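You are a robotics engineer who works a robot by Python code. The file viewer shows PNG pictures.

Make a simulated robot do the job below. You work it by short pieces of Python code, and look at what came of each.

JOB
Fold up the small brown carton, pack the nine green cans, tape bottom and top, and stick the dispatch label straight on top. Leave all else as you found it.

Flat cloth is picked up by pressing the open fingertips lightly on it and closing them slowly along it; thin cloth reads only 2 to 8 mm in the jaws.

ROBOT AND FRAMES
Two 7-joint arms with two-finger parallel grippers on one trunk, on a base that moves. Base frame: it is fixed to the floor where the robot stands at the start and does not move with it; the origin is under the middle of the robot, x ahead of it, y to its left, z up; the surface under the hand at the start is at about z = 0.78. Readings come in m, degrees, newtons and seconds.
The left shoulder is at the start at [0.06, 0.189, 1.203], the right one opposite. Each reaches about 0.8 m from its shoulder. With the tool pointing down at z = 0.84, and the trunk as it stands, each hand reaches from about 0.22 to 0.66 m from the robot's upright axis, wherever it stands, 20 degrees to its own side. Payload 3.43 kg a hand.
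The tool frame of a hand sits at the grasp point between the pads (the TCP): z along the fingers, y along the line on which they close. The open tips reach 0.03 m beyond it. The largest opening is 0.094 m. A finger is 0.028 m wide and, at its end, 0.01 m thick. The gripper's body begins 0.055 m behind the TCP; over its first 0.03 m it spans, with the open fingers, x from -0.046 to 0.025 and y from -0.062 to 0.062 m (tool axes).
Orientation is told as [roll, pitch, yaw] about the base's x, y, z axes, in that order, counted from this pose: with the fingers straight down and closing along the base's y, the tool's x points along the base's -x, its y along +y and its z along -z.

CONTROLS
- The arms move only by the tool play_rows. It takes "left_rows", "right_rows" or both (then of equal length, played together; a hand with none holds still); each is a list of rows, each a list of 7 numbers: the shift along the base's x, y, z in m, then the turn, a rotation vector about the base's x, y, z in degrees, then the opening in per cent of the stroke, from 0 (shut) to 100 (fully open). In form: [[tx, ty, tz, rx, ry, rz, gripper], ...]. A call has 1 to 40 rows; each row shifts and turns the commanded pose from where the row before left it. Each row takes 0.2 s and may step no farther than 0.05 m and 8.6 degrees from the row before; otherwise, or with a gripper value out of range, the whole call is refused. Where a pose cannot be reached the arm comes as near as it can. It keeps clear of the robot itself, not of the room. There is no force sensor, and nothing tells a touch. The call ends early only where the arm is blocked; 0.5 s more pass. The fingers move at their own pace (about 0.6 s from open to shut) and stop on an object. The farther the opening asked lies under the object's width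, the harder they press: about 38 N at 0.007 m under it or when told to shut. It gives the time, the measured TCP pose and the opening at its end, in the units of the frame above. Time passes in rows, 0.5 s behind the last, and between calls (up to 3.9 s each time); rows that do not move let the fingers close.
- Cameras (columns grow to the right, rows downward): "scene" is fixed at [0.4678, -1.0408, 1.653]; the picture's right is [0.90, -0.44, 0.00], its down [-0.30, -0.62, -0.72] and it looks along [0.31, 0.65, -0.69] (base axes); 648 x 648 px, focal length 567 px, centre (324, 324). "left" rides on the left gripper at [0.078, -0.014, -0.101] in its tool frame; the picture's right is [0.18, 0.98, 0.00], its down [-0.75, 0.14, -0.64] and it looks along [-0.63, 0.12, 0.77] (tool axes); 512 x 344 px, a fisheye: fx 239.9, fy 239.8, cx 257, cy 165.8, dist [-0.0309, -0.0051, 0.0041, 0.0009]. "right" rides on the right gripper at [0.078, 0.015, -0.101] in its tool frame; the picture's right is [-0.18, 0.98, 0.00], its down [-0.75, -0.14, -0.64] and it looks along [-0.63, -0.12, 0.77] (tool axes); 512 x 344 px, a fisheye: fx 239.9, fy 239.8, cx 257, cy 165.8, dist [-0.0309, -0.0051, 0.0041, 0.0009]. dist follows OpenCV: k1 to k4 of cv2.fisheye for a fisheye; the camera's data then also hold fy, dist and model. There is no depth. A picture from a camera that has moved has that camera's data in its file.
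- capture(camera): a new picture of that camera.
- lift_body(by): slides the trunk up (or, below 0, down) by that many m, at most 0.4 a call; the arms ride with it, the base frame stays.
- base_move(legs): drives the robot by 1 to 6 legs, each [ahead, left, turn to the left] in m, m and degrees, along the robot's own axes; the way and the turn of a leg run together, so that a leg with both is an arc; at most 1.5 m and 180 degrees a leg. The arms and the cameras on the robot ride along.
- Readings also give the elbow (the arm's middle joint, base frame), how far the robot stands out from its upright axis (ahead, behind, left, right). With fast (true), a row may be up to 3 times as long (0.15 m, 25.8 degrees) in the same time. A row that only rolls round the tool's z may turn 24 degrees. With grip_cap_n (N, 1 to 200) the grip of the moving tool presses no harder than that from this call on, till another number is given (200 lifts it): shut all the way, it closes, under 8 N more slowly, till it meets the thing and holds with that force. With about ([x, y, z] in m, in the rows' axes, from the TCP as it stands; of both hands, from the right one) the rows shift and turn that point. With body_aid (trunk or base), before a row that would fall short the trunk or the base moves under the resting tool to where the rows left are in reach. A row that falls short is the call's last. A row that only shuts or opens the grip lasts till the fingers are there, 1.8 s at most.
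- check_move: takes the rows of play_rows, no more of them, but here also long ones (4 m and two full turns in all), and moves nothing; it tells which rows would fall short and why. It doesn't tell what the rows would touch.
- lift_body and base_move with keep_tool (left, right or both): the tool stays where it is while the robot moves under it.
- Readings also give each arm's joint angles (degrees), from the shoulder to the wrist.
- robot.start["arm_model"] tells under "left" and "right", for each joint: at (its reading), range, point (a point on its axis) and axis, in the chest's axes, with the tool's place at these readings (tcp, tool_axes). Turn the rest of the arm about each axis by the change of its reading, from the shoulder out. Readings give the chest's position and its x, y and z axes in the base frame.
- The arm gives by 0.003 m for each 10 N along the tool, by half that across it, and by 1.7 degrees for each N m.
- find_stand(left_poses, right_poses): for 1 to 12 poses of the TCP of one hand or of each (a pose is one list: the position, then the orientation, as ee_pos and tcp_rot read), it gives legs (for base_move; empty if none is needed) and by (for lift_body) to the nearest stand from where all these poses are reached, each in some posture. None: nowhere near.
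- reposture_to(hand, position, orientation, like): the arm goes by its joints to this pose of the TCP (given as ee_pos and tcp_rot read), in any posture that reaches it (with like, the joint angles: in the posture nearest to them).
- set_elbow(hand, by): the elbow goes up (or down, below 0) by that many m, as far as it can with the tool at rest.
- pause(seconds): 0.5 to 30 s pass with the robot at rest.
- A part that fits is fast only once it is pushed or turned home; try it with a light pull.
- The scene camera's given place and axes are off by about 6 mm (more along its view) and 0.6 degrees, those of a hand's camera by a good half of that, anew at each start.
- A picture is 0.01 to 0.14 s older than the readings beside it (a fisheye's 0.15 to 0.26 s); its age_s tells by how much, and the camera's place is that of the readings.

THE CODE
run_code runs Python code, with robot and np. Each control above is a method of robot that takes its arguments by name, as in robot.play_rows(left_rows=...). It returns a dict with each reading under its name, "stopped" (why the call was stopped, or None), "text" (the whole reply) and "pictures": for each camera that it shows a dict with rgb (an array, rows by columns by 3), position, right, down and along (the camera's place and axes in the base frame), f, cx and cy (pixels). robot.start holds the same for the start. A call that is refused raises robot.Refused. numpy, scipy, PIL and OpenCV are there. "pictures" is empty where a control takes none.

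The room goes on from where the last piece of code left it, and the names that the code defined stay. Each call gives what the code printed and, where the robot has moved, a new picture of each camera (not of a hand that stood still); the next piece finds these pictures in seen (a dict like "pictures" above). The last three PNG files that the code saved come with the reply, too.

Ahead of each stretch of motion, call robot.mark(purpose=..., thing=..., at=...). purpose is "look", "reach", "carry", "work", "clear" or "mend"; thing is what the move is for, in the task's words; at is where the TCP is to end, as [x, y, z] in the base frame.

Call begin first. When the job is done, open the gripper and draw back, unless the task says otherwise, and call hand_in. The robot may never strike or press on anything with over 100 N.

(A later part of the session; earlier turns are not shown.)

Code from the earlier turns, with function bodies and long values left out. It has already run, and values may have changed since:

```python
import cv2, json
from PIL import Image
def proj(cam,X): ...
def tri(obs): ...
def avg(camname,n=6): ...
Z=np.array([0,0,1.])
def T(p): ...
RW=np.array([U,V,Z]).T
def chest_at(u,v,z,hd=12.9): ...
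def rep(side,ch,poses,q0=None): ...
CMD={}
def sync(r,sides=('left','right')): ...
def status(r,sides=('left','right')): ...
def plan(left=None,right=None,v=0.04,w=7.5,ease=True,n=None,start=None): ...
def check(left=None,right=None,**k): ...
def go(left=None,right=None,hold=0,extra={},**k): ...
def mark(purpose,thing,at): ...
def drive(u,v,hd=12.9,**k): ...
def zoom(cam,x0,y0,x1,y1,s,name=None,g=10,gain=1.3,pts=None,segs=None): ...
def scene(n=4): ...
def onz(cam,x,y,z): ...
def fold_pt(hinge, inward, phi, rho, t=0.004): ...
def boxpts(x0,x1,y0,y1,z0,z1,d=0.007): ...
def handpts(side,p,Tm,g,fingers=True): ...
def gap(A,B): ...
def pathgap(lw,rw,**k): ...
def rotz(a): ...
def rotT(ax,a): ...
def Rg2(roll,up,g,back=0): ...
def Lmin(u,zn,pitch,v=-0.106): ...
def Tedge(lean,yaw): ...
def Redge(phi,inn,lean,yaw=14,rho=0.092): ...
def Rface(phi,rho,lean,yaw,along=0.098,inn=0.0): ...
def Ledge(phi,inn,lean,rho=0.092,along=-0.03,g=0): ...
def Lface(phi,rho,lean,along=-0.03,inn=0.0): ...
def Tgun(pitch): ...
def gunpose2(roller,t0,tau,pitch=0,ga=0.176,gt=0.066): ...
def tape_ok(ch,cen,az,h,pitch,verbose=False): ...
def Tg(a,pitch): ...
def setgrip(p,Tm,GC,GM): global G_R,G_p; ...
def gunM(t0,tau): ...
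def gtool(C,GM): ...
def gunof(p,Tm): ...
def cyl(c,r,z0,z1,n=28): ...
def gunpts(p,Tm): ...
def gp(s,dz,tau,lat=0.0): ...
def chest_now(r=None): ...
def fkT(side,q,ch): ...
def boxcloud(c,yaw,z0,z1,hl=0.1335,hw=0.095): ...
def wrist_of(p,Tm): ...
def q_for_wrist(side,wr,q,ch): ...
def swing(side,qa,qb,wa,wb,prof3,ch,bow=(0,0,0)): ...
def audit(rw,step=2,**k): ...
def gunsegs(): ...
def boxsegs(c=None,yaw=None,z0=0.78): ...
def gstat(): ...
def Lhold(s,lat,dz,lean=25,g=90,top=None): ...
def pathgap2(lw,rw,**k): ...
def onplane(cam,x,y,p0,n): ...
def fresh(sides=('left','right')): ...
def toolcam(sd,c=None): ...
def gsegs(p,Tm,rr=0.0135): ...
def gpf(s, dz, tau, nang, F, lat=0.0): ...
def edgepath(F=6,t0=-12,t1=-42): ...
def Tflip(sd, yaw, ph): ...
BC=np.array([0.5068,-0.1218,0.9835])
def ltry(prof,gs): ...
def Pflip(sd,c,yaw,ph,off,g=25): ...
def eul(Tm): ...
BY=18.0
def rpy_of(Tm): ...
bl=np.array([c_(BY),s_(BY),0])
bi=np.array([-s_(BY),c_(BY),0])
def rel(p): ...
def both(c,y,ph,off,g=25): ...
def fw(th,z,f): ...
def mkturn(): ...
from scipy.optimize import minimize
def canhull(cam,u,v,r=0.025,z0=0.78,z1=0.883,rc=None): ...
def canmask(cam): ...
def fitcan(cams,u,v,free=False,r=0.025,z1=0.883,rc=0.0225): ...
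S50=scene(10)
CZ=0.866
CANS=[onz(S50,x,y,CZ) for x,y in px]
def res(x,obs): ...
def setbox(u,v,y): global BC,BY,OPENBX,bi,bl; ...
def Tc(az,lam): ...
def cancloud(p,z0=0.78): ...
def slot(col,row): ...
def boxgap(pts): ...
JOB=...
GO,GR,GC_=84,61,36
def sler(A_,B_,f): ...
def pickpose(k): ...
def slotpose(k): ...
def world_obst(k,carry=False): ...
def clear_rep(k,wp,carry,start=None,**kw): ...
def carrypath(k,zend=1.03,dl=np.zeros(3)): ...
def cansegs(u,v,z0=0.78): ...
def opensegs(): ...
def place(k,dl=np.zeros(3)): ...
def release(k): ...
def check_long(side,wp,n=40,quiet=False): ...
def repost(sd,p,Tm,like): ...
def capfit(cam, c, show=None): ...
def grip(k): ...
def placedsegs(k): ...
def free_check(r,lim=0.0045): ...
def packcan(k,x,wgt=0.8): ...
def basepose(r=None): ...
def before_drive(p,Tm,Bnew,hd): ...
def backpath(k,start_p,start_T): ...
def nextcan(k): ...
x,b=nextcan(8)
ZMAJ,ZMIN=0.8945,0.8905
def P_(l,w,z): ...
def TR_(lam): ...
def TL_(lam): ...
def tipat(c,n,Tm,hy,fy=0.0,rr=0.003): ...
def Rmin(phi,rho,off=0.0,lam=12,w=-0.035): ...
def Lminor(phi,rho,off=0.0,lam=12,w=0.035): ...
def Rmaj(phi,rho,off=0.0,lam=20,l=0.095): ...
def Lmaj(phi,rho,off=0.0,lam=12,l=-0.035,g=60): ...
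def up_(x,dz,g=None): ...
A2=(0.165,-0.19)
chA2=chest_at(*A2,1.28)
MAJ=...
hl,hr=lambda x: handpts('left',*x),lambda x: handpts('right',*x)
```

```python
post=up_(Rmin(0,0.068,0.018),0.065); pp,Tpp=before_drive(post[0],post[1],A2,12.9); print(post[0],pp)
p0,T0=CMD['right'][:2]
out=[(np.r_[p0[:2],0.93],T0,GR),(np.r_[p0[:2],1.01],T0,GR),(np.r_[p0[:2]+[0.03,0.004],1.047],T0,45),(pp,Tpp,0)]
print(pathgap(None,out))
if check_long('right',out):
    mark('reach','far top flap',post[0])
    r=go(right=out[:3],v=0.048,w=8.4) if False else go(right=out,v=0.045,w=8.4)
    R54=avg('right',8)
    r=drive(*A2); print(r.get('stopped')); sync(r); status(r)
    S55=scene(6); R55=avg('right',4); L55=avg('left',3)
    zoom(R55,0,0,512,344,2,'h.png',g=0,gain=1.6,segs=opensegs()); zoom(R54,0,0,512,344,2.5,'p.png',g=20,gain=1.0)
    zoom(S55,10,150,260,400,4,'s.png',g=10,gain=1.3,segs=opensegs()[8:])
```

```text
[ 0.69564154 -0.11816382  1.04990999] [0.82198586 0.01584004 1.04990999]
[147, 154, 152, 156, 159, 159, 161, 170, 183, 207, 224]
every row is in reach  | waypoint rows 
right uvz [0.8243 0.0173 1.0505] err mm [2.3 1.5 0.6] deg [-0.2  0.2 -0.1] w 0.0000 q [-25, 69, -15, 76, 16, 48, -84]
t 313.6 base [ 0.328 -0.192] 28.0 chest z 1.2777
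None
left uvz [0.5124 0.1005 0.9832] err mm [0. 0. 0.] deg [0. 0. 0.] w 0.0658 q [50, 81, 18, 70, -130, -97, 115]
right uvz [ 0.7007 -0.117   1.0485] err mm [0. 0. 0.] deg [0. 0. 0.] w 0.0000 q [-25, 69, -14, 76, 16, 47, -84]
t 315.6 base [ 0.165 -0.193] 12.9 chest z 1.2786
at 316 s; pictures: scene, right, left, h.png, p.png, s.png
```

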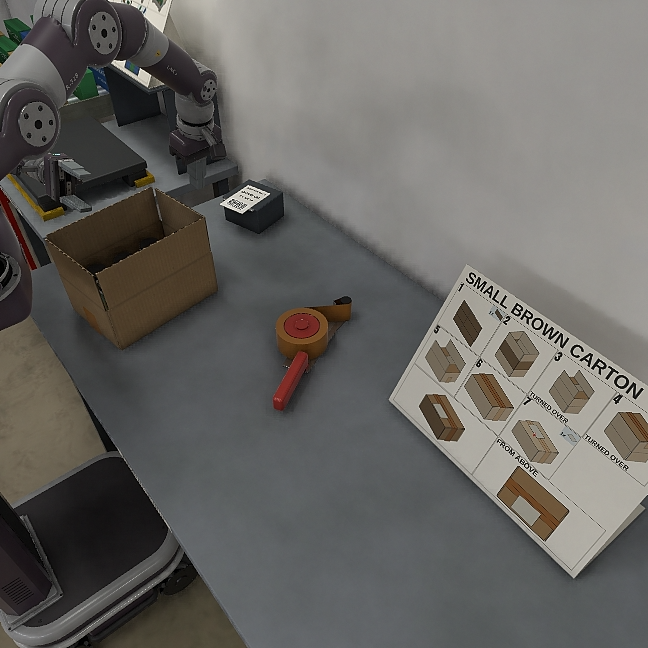

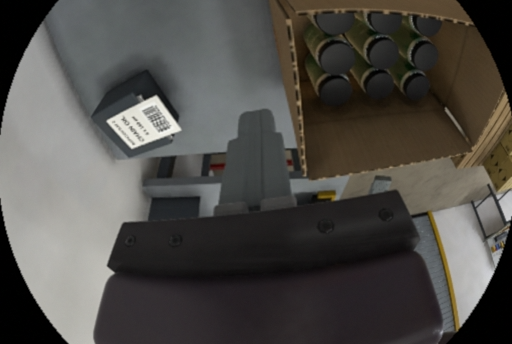

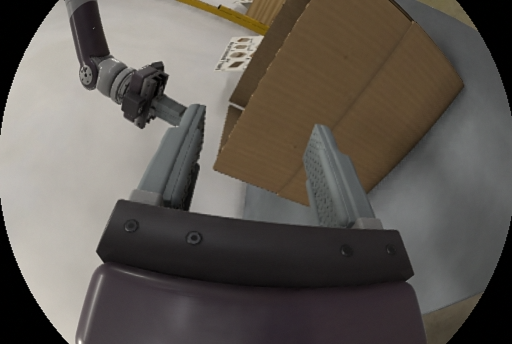

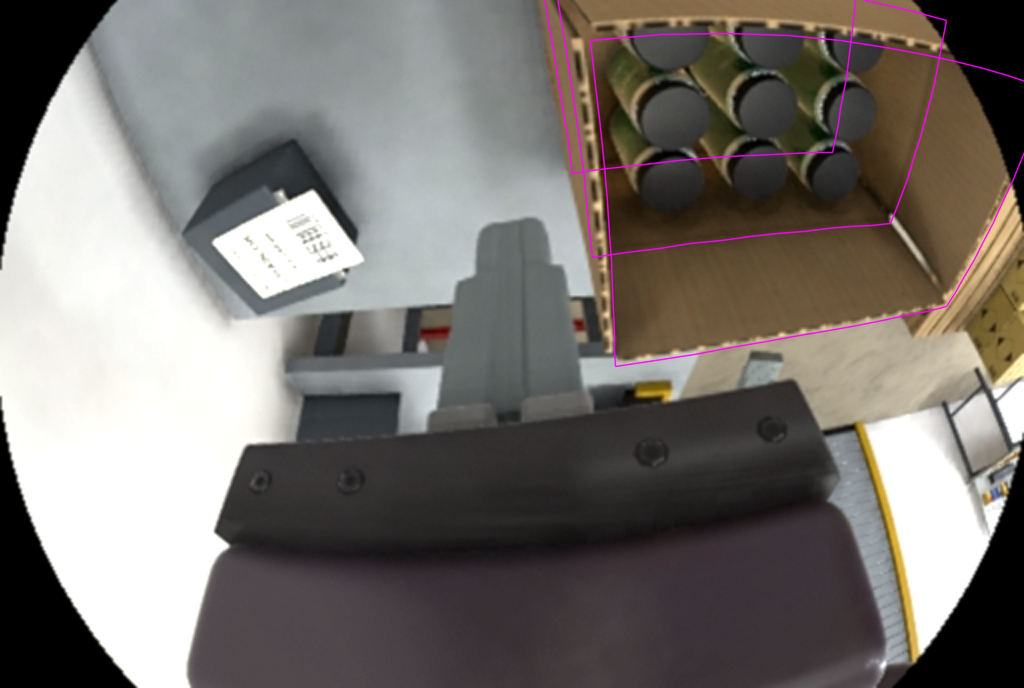

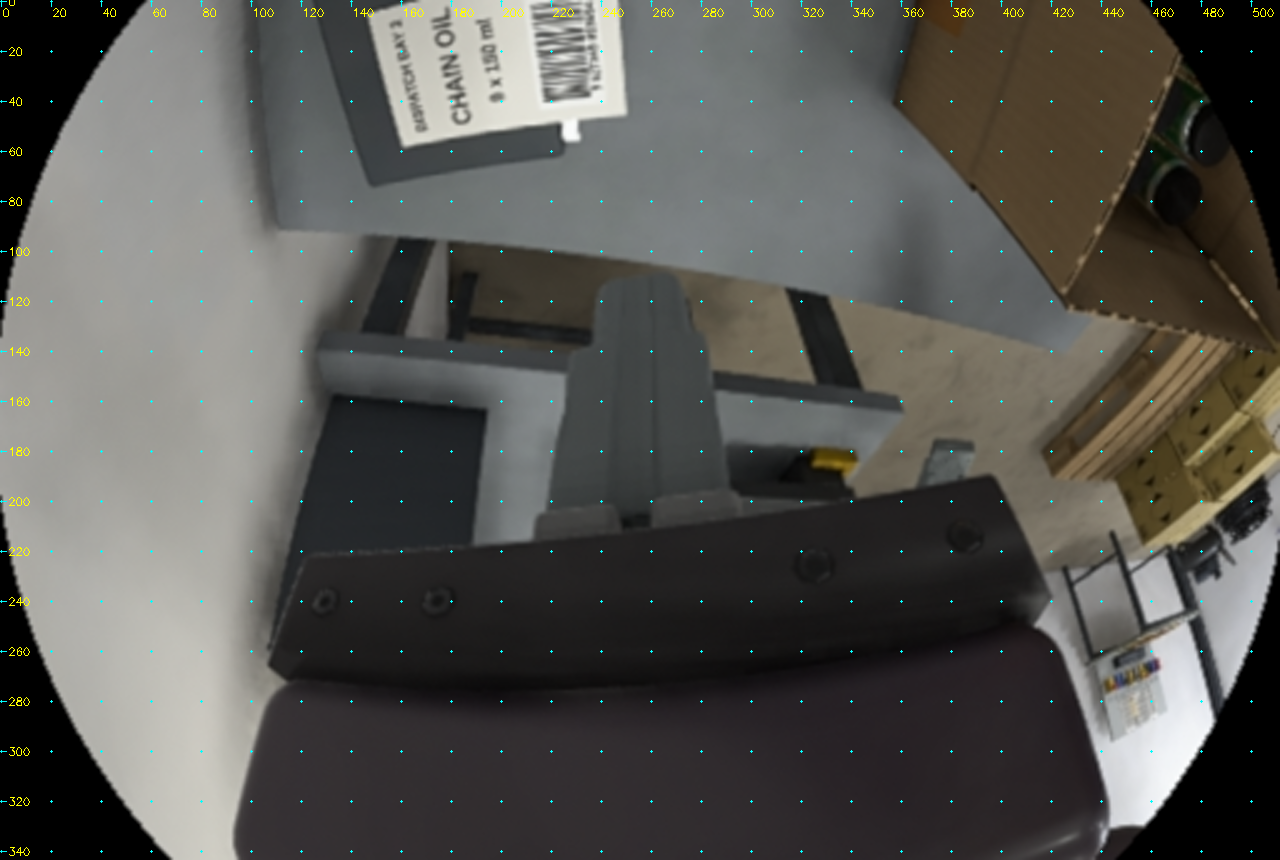

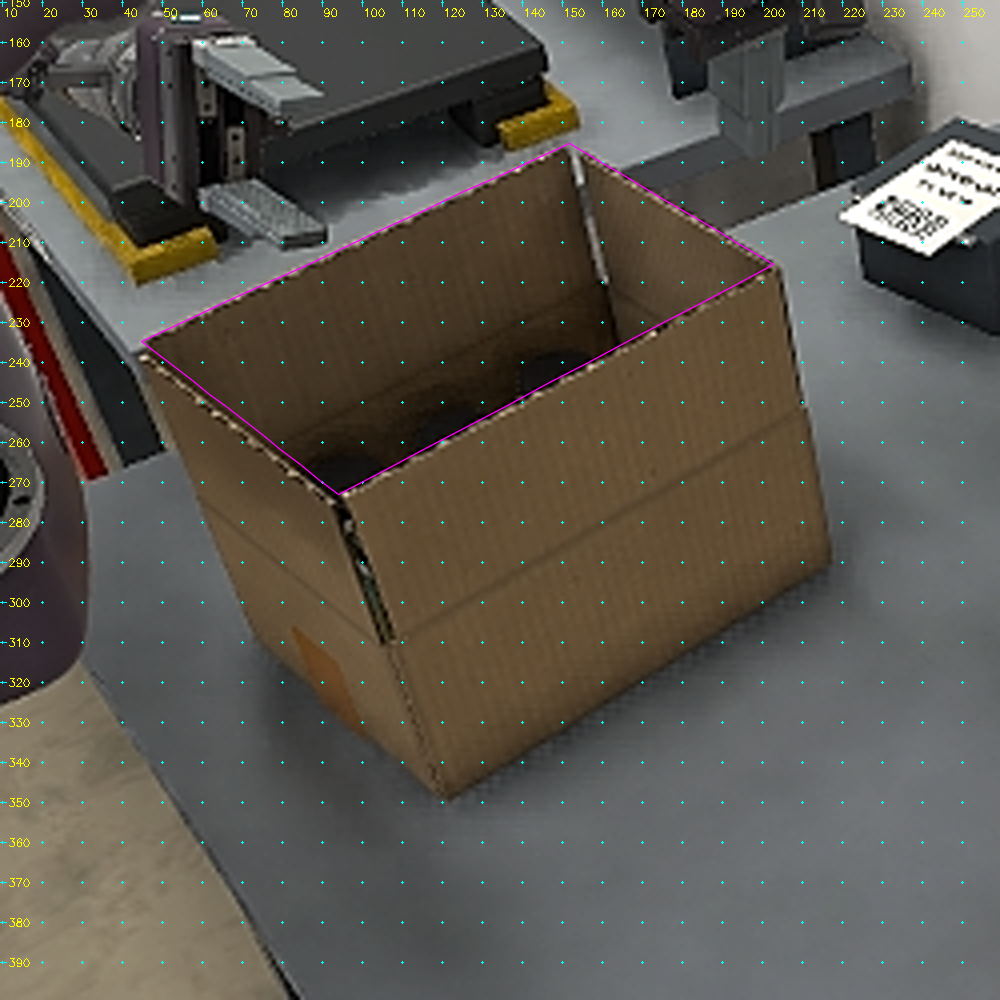

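```python
CMD['right'][0]=np.array([0.699,-0.118,1.049])
pl,Tl,_=CMD['left']; pre=Lminor(0,0.07,0.012)
lw=[(pl+[-0.01,0.0,0.045],sler(Tl,pre[1],0.12),75),(pl+[-0.04,-0.04,0.075],sler(Tl,pre[1],0.42),90),(pre[0]+[0.015,0.04,0.07],sler(Tl,pre[1],0.8),100),up_(pre,0.052),up_(pre,0.02),Lminor(0,0.07,0.006)]
rw=[up_(Rmin(0,0.068,0.014),0.015),Rmin(0,0.068,0.003),Rmin(40,0.064),Rmin(72,0.058),Rmin(86,0.056),Rmin(92,0.055)]
rows,po=plan(lw,rw,v=0.04,w=8); print(len(po['left']),[int(1e3*gap(OPENBX,handpts('left',*x))) for x in po['left']]); print(pathgap(lw,rw,v=0.04,w=8))
def rr_(x): 
    t=x[0]+0.03*T(x[1][:,2]); l=0.1295-(t-BC)@bl; z=t[2]-ZMIN; return round(np.hypot(l,z),3),int(np.degrees(np.arctan2(l,z)))
print([rr_(x) for x in po['right']])
fold=[Lminor(0,0.07,0.001)]+[Lminor(p,0.07+0.0075*p/92) for p in (20,40,60,78,92)]
check(lw+fold,rw+[rw[-1]]*6,v=0.04,w=8)
```

```text
19 [79, 81, 84, 83, 79, 73, 66, 58, 48, 37, 28, 23, 20, 23, 31, 41, 29, 12, 6]
[218, 210, 211, 212, 211, 210, 208, 204, 193, 179, 162, 145, 128, 114, 99, 87, 80, 76, 71]
[(np.float64(0.118), -16), (np.float64(0.091), -18), (np.float64(0.082), -19), (np.float64(0.077), -18), (np.float64(0.074), -17), (np.float64(0.071), -17), (np.float64(0.069), -15), (np.float64(0.066), -13), (np.float64(0.063), -8), (np.float64(0.061), -1), (np.float64(0.061), 6), (np.float64(0.061), 15), (np.float64(0.062), 23), (np.float64(0.063), 30), (np.float64(0.062), 38), (np.float64(0.06), 49), (np.float64(0.058), 62), (np.float64(0.056), 79), (np.float64(0.055), 85)]
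22 rows: every row is in reach
at 316 s; pictures: scene
```

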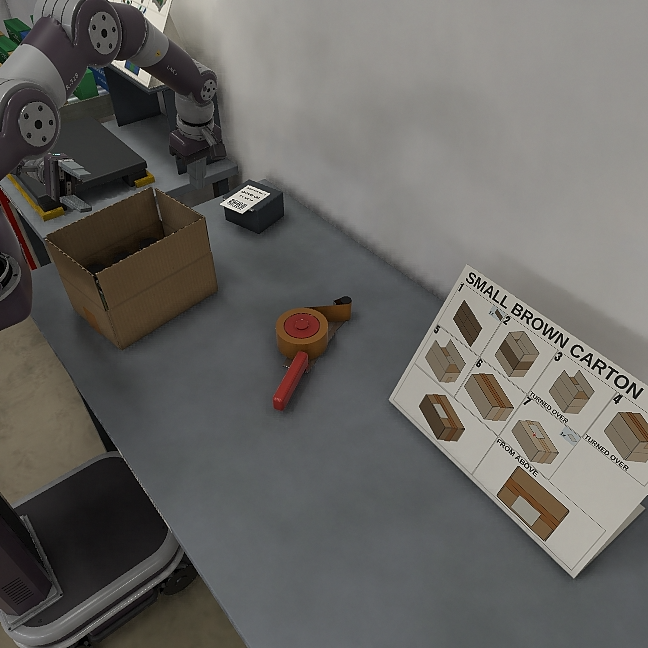

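```python
mark('work','small flaps of the top',rw[-1][0])
r=go(left=lw,right=rw,v=0.04,w=8)
S56=scene(4); R56=avg('right',2); L56=avg('left',3)
Image.fromarray(np.vstack([zoom(R56,0,0,512,344,2,None,g=0,gain=1.4),zoom(L56,0,0,512,344,2,None,g=0,gain=1.4,segs=opensegs()[4:])])).save('h.png')
```

```text
left uvz [ 0.4322 -0.0745  0.9877] err mm [-0.5 -0.5  0.8] deg [-0.2 -0.1 -0.2] w 0.0921 q [-9, -9, 80, 103, -101, -12, 29]
right uvz [ 0.607  -0.1311  0.9273] err mm [-2.2 -0.5  2.8] deg [-0.1  0.3 -0.2] w 0.0000 q [-28, 69, -2, 92, 34, 21, -101]
t 319.9 base [ 0.165 -0.193] 12.9 chest z 1.2766
at 320 s; pictures: scene, right, left, h.png
```

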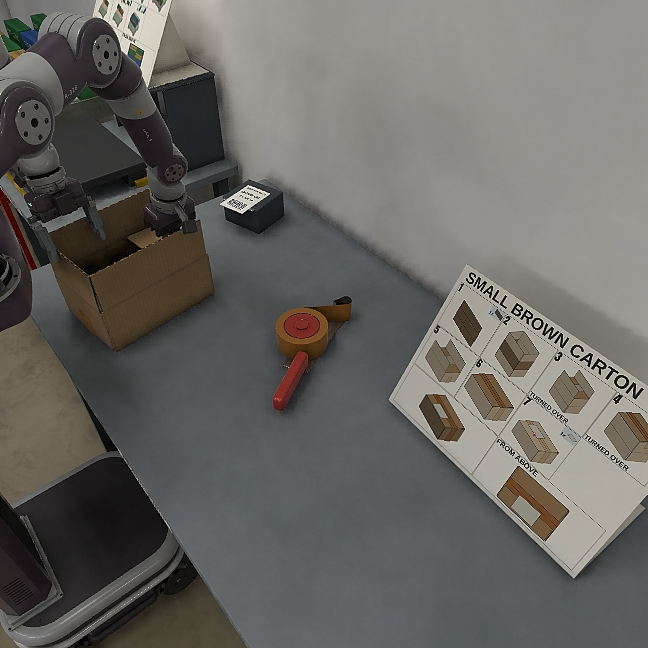

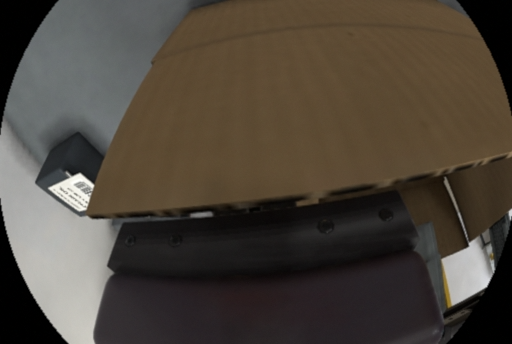

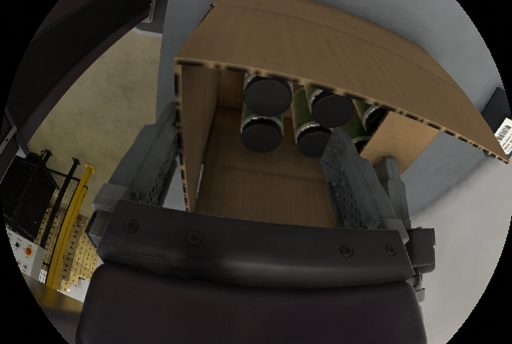

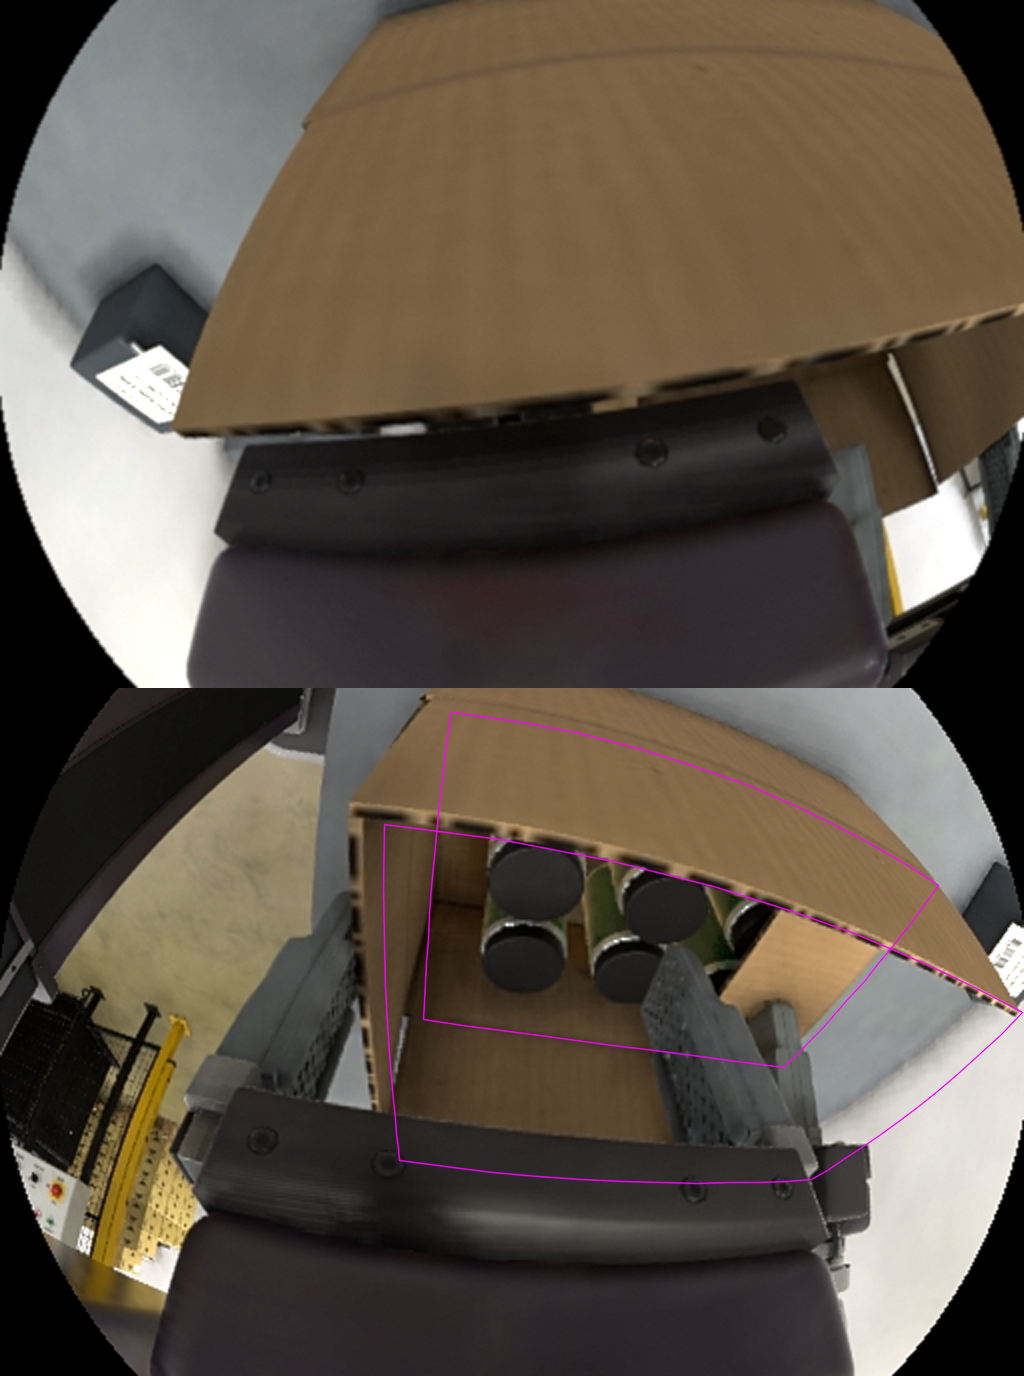

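```python
def edgefit(cams,segs_box,x0,show=None):
    # pose (u,v,yaw) of the carton from straight edges given in its own frame
    data=[]
    for cam,sg in zip(cams,segs_box):
        im=cv2.GaussianBlur(cam['rgb'].astype(np.float32),(0,0),0.7); gx=cv2.Sobel(im,cv2.CV_32F,1,0); gy=cv2.Sobel(im,cv2.CV_32F,0,1)
        data.append((cam,gx,gy,np.array([np.array(a)+(np.array(b)-np.array(a))*np.linspace(0.05,0.95,25)[:,None] for a,b in sg])))
    def sc(x):
        t=0
        for cam,gx,gy,Pp in data:
            uv=proj(cam,(Pp@rotz(x[2]).T+[x[0]*1e-3,x[1]*1e-3,0])@RW.T); d=np.gradient(uv,axis=1); d/=np.linalg.norm(d,axis=2,keepdims=True)
            f=lambda g: cv2.remap(g,np.float32(uv[...,0]),np.float32(uv[...,1]),cv2.INTER_LINEAR)
            t+=np.sqrt(np.linalg.norm(f(gx)*d[...,1:]-f(gy)*d[...,:1],axis=2)).mean()
        return -t
    x0=np.array([x0[0]*1e3,x0[1]*1e3,x0[2]]); c=[(sc(x0+[a,b,y]),a,b,y) for a in range(-12,13,2) for b in range(-8,9,2) for y in (-3,-2,-1,0,1,2,3)]
    x=x0+min(c)[1:]; s=minimize(sc,x,method='Nelder-Mead',options=dict(initial_simplex=np.vstack([x,x+[1,0,0],x+[0,1,0],x+[0,0,0.5]]),xatol=0.05,fatol=1e-4))
    return np.array([s.x[0]*1e-3,s.x[1]*1e-3,s.x[2]])
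hl_,hw_=0.1325,0.0935
SCE=[((-hl_,-hw_,0.78),(hl_,-hw_,0.78)),((-hl_,-hw_,0.78),(-hl_,hw_,0.78)),((hl_,-hw_,0.78),(hl_,-hw_,0.89)),((-hl_,hw_,0.78),(-hl_,hw_,0.89))]
f0=edgefit([S55],[SCE],(0.530,-0.101,8.2)); f1=edgefit([S56],[SCE],(0.522,-0.102,8.2)); print(f0,f1)
SCE0=np.array([0.530,-0.101,8.2])-f0
setbox(*(f1+SCE0)); print(BC,BY)
zoom(S56,10,150,260,400,4,'s.png',g=10,gain=1.3,segs=boxsegs())
zoom(L56,0,0,512,344,2,'h.png',g=0,gain=1.4,segs=opensegs()[4:])
```

```text
[ 0.53002872 -0.10395113  9.66065736] [ 0.51964626 -0.10529818  8.39909262]
[ 0.51961754 -0.10234705  0.8955    ] 6.938435259555881
at 320 s; pictures: s.png, h.png
```

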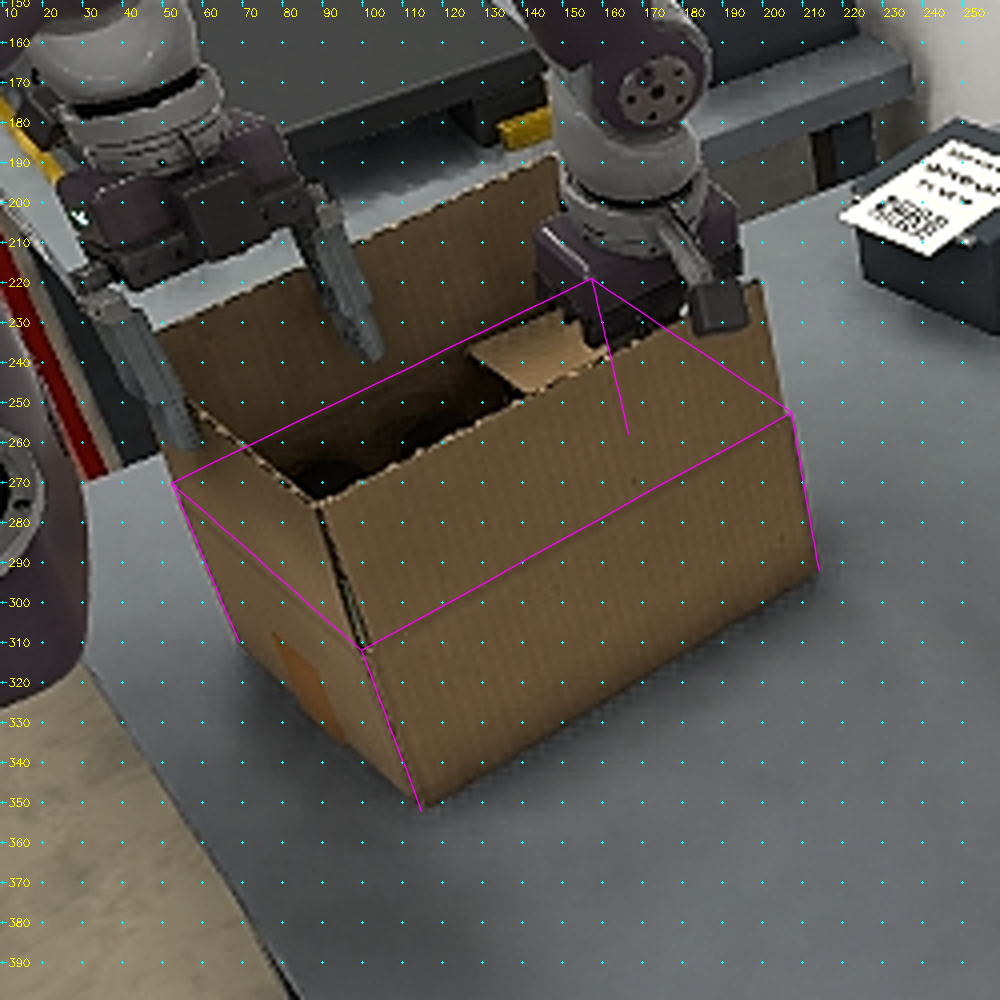

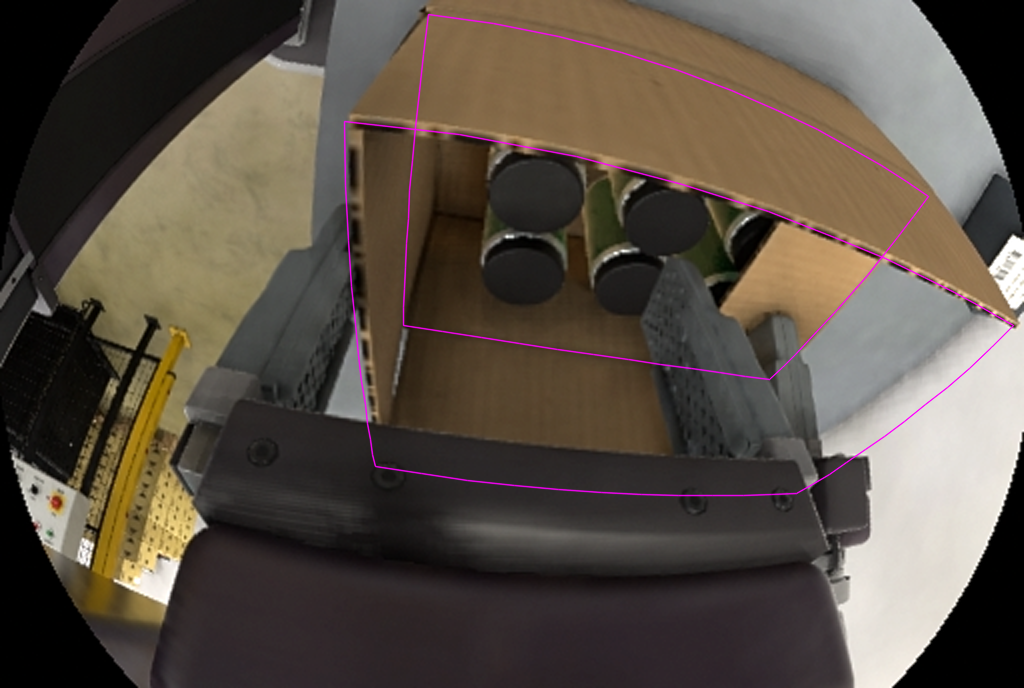

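```python
setbox(0.5205,-0.1025,7.5)
fold=[Lminor(p,0.072+0.0055*p/92) for p in (20,40,60,78,91)]
print(pathgap(fold,None,v=0.02)); c=check(left=fold,v=0.02)
if 'every row' in c['text']:
    mark('work','small flaps of the top',fold[-1][0])
    r=go(left=fold,v=0.02)
    S57=scene(4); L57=avg('left',3)
    f1=edgefit([S57],[SCE],(0.52,-0.105,8.4)); print(f1)
    zoom(S57,10,150,260,400,4,'s.png',g=10,gain=1.3,segs=boxsegs())
    zoom(L57,0,0,512,344,2,'h.png',g=0,gain=1.4,segs=opensegs()[4:])
```

```text
[66, 56, 50, 42, 37, 33, 34]
7 rows: every row is in reach
left uvz [ 0.515  -0.063   0.9271] err mm [-0.2 -0.8  2.2] deg [-0.2  0.2  0.2] w 0.0921 q [-4, 22, 66, 85, -107, -13, 29]
t 321.7 base [ 0.165 -0.193] 12.9 chest z 1.2767
[ 0.51999213 -0.10446947  8.40260739]
at 322 s; pictures: scene, left, s.png, h.png
```

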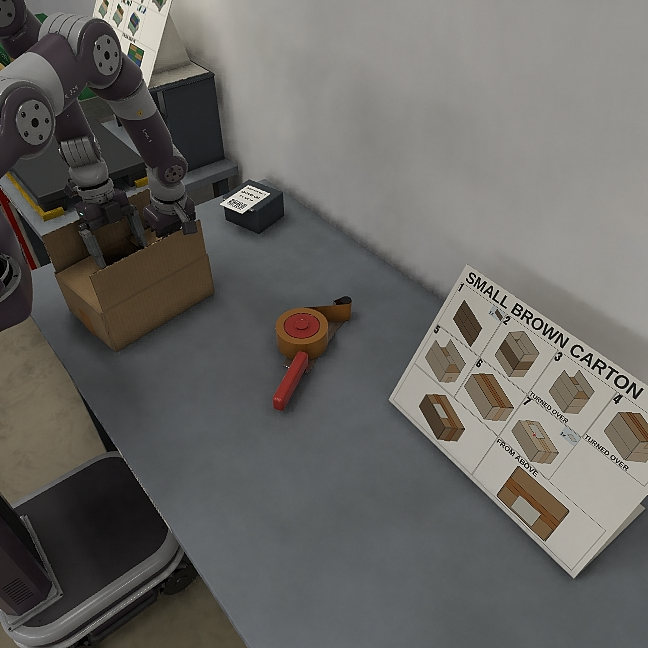

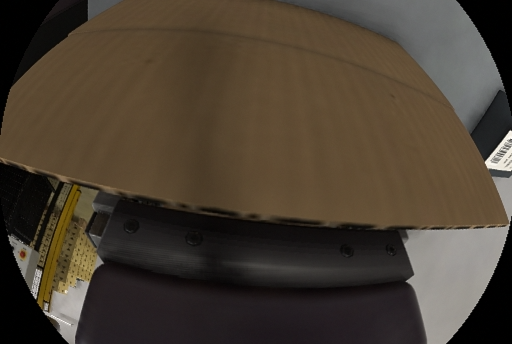

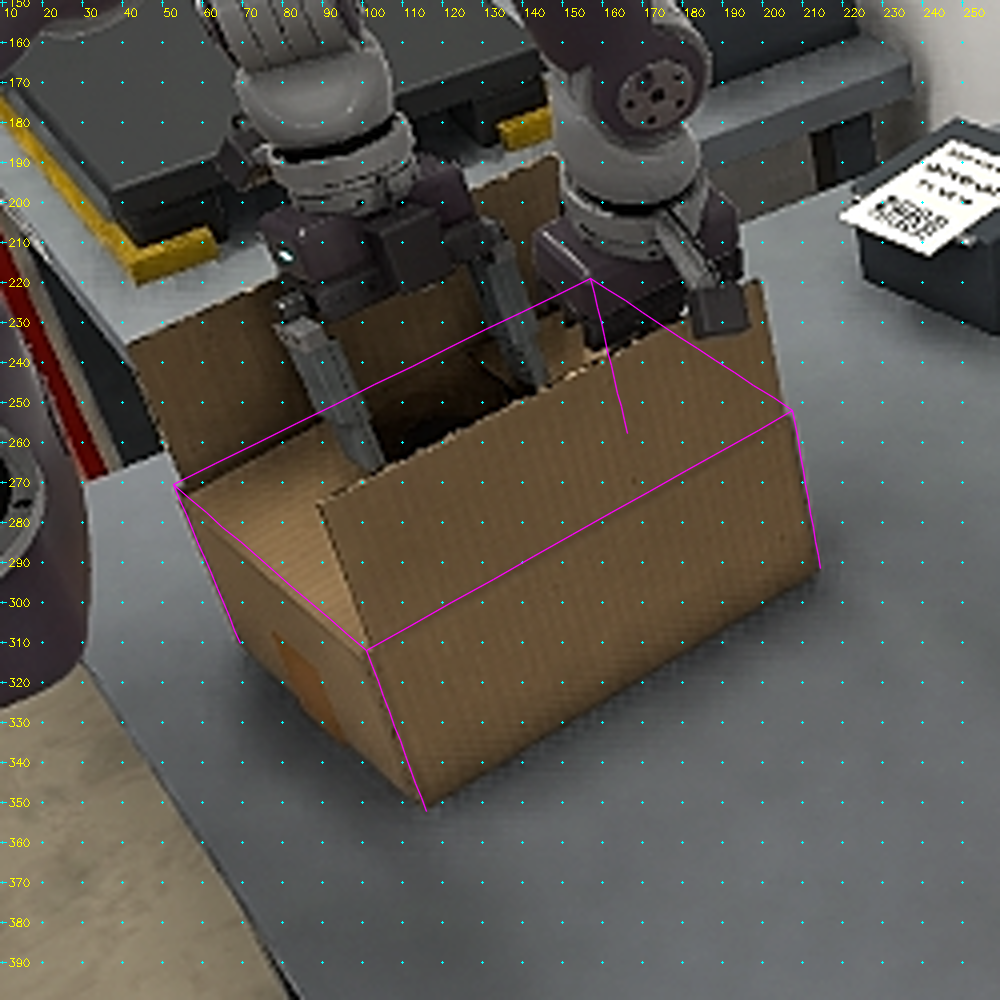

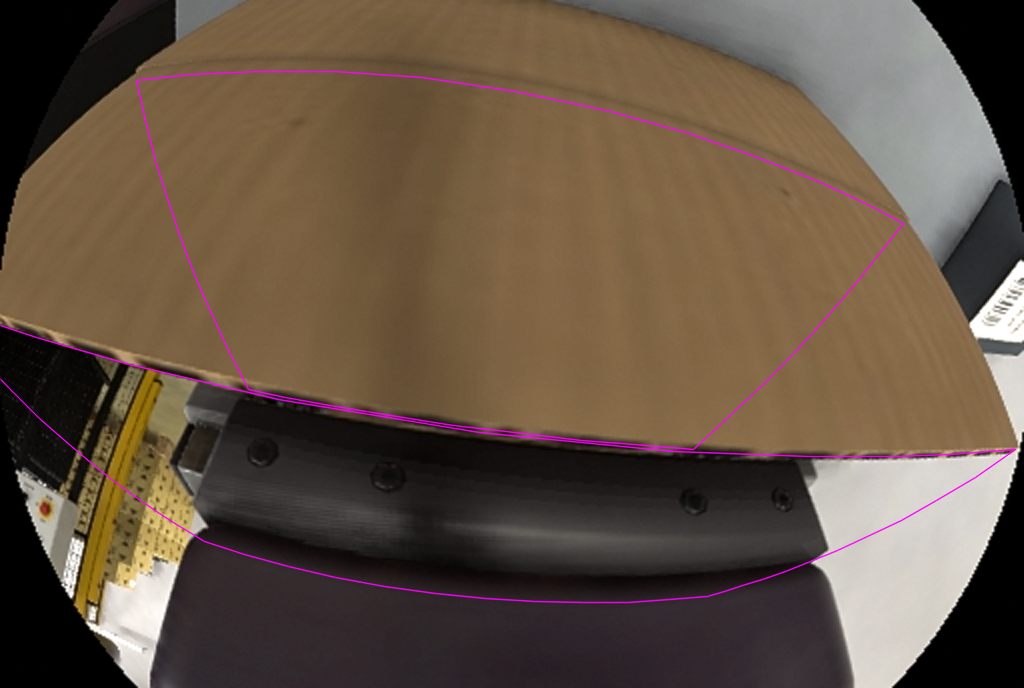

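```python
MAJ=np.vstack([np.array([BC[0],BC[1],0])+boxpts(-0.13,0.13,a,a+0.004,0.89,0.985,0.004)@rotz(BY).T for a in (0.0905,-0.0945)])
p0,T0,_=CMD['right']; LR=0.08; pre=Rmaj(0,0.074,0.012,lam=18,l=LR)
rw=[(p0+Z*0.05-bi*0.003,T0,0),(p0+Z*0.098-bi*0.018,sler(T0,pre[1],0.3),0),(pre[0]+Z*0.042+bi*0.01,pre[1],0),up_(pre,0.015),Rmaj(0,0.074,0.003,lam=18,l=LR)]
fold=[Rmaj(p,0.074-0.004*p/90,lam=18+7*p/90,l=LR) for p in (20,40,60,76,89)]
rows,po=plan(None,rw,v=0.035); print([int(1e3*gap(MAJ,handpts('right',*x))) for x in po['right']]); print(pathgap(None,rw+fold,v=0.025))
c=check(right=rw+fold,v=0.025)
if 'every row' in c['text']:
    mark('work','right long flap of the top',fold[-1][0])
    r=go(right=rw+fold,v=0.024)
    S58=scene(4); R58=avg('right',3)
    f1=edgefit([S58],[SCE],(0.52,-0.105,8.4)); print(f1)
    zoom(S58,10,150,260,400,4,'s.png',g=10,gain=1.3,segs=boxsegs())
    zoom(R58,0,0,512,344,2,'h.png',g=0,gain=1.4,segs=opensegs()[4:8])
```

```text
[14, 30, 30, 14, 24, 11, 2]
[35, 41, 48, 57, 68, 88, 109, 120, 122, 105, 85, 69, 49, 36, 31]
15 rows: every row is in reach
right uvz [ 0.605  -0.1246  0.9335] err mm [ 1.1 -0.8  1.8] deg [ 0.1 -0.3 -0.2] w 0.0000 q [-24, 64, 8, 90, 67, 26, -137]
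t 325.2 base [ 0.165 -0.193] 12.9 chest z 1.2785
[ 0.51984077 -0.10476736  8.28984251]
at 325 s; pictures: scene, right, s.png, h.png
```

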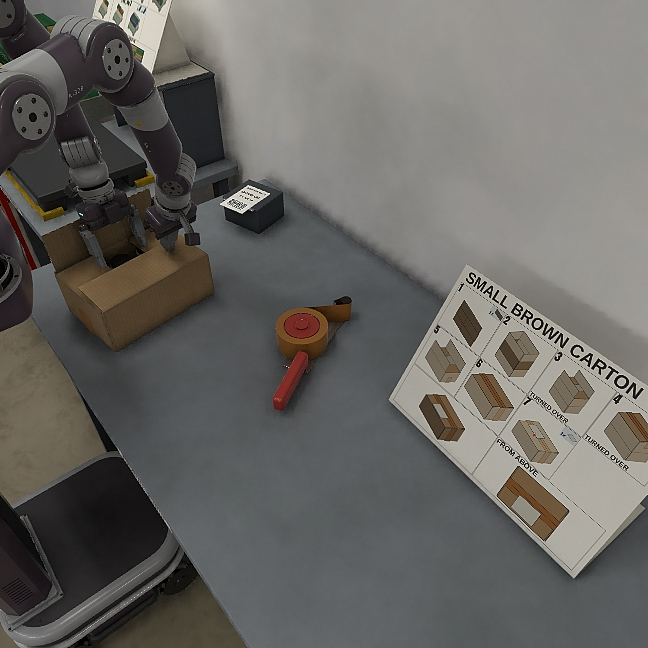

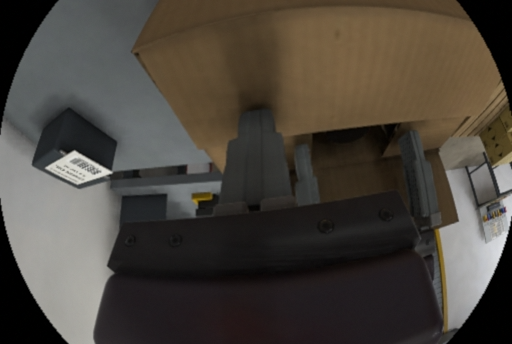

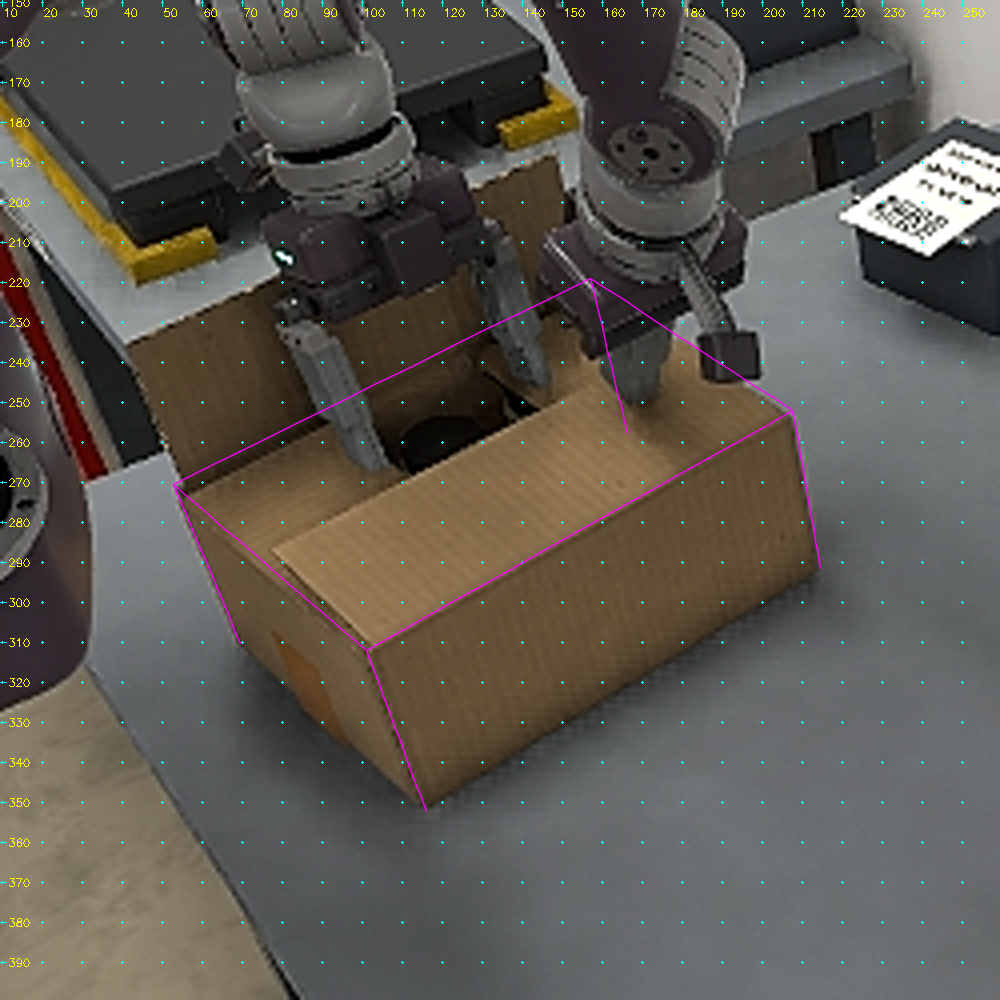

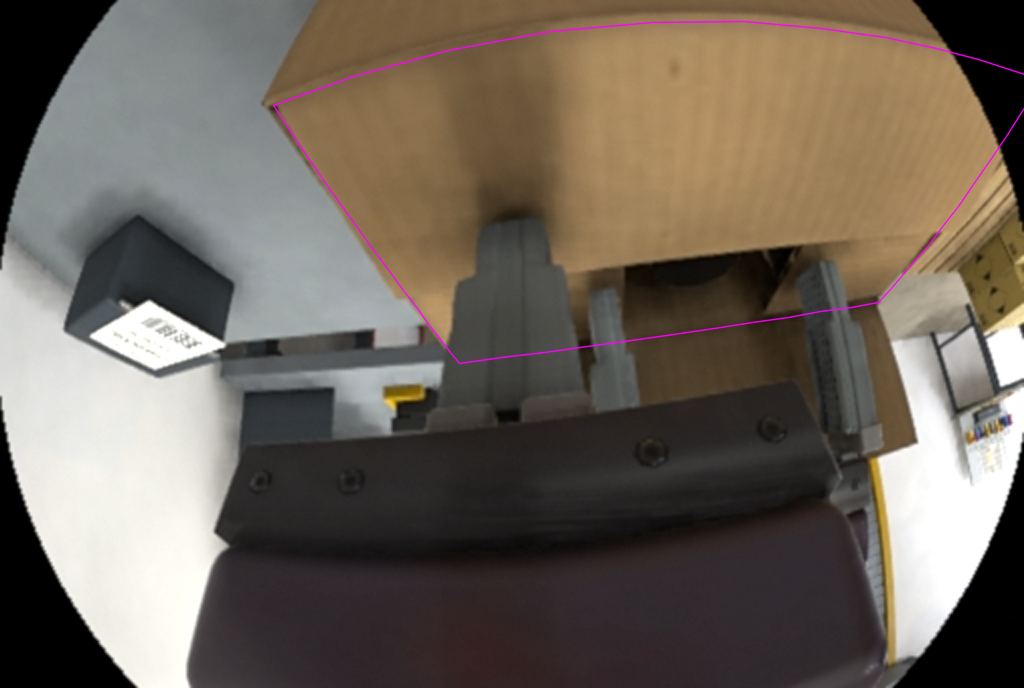

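```python
X,e=tri([(S58,78,287.5),(R58,469.5,116.5)]); X=T(X); print('edge corner',((X-BC)@bl).round(4),((X-BC)@bi).round(4),X[2].round(4),e)
p0,T0,_=CMD['left']; LL=-0.05; pre=Lmaj(0,0.074,0.012,lam=14,l=LL)
lw=[(p0+Z*0.05+bi*0.003,T0,95),(p0+Z*0.098+bi*0.018-bl*0.015,sler(T0,pre[1],0.3),80),(pre[0]+Z*0.042-bi*0.01,pre[1],62),up_(pre,0.015),Lmaj(0,0.074,0.003,lam=14,l=LL)]
fold=[Lmaj(p,rho,lam=14-7*p/90,l=LL) for p,rho in ((20,0.074),(40,0.073),(60,0.072),(76,0.074),(85,0.084),(90.5,0.092))]
MAJL=MAJ[(MAJ-BC)@bi>0]; rows,po=plan(lw,None,v=0.035); print([int(1e3*gap(MAJL,handpts('left',*x))) for x in po['left']]); print(pathgap(lw+fold,None,v=0.022))
c=check(left=lw+fold,v=0.022)
if 'every row' in c['text']:
    mark('work','left long flap of the top',fold[-1][0])
    r=go(left=lw+fold,v=0.022)
    S59=scene(4); L59=avg('left',3); R59=avg('right',3)
    f1=edgefit([S59],[SCE],(0.52,-0.105,8.4)); print(f1)
    zoom(S59,30,190,230,370,5,'s.png',g=10,gain=1.3)
    Image.fromarray(np.vstack([zoom(R59,0,0,512,344,2,None,g=0,gain=1.4),zoom(L59,0,0,512,344,2,None,g=0,gain=1.4,segs=opensegs()[4:8])])).save('h.png')
```

```text
edge corner -0.1244 0.0074 0.8967 [array([-0.6, -1. ]), array([-0. , -2.4])]
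[13, 29, 30, 22, 16, 25, 11, 2]
[30, 37, 46, 50, 56, 71, 96, 121, 134, 141, 132, 112, 94, 77, 64, 46, 29, 23]
18 rows: every row is in reach
left uvz [ 0.469  -0.1076  0.9294] err mm [-1.7 -0.3  0.5] deg [-0.1  0.1  0.2] w 0.0565 q [-19, 16, 72, 89, -91, -6, 28]
t 329.1 base [ 0.165 -0.193] 12.9 chest z 1.2783
[ 0.51935105 -0.10692026  8.31034933]
at 329 s; pictures: scene, left, s.png, h.png
```

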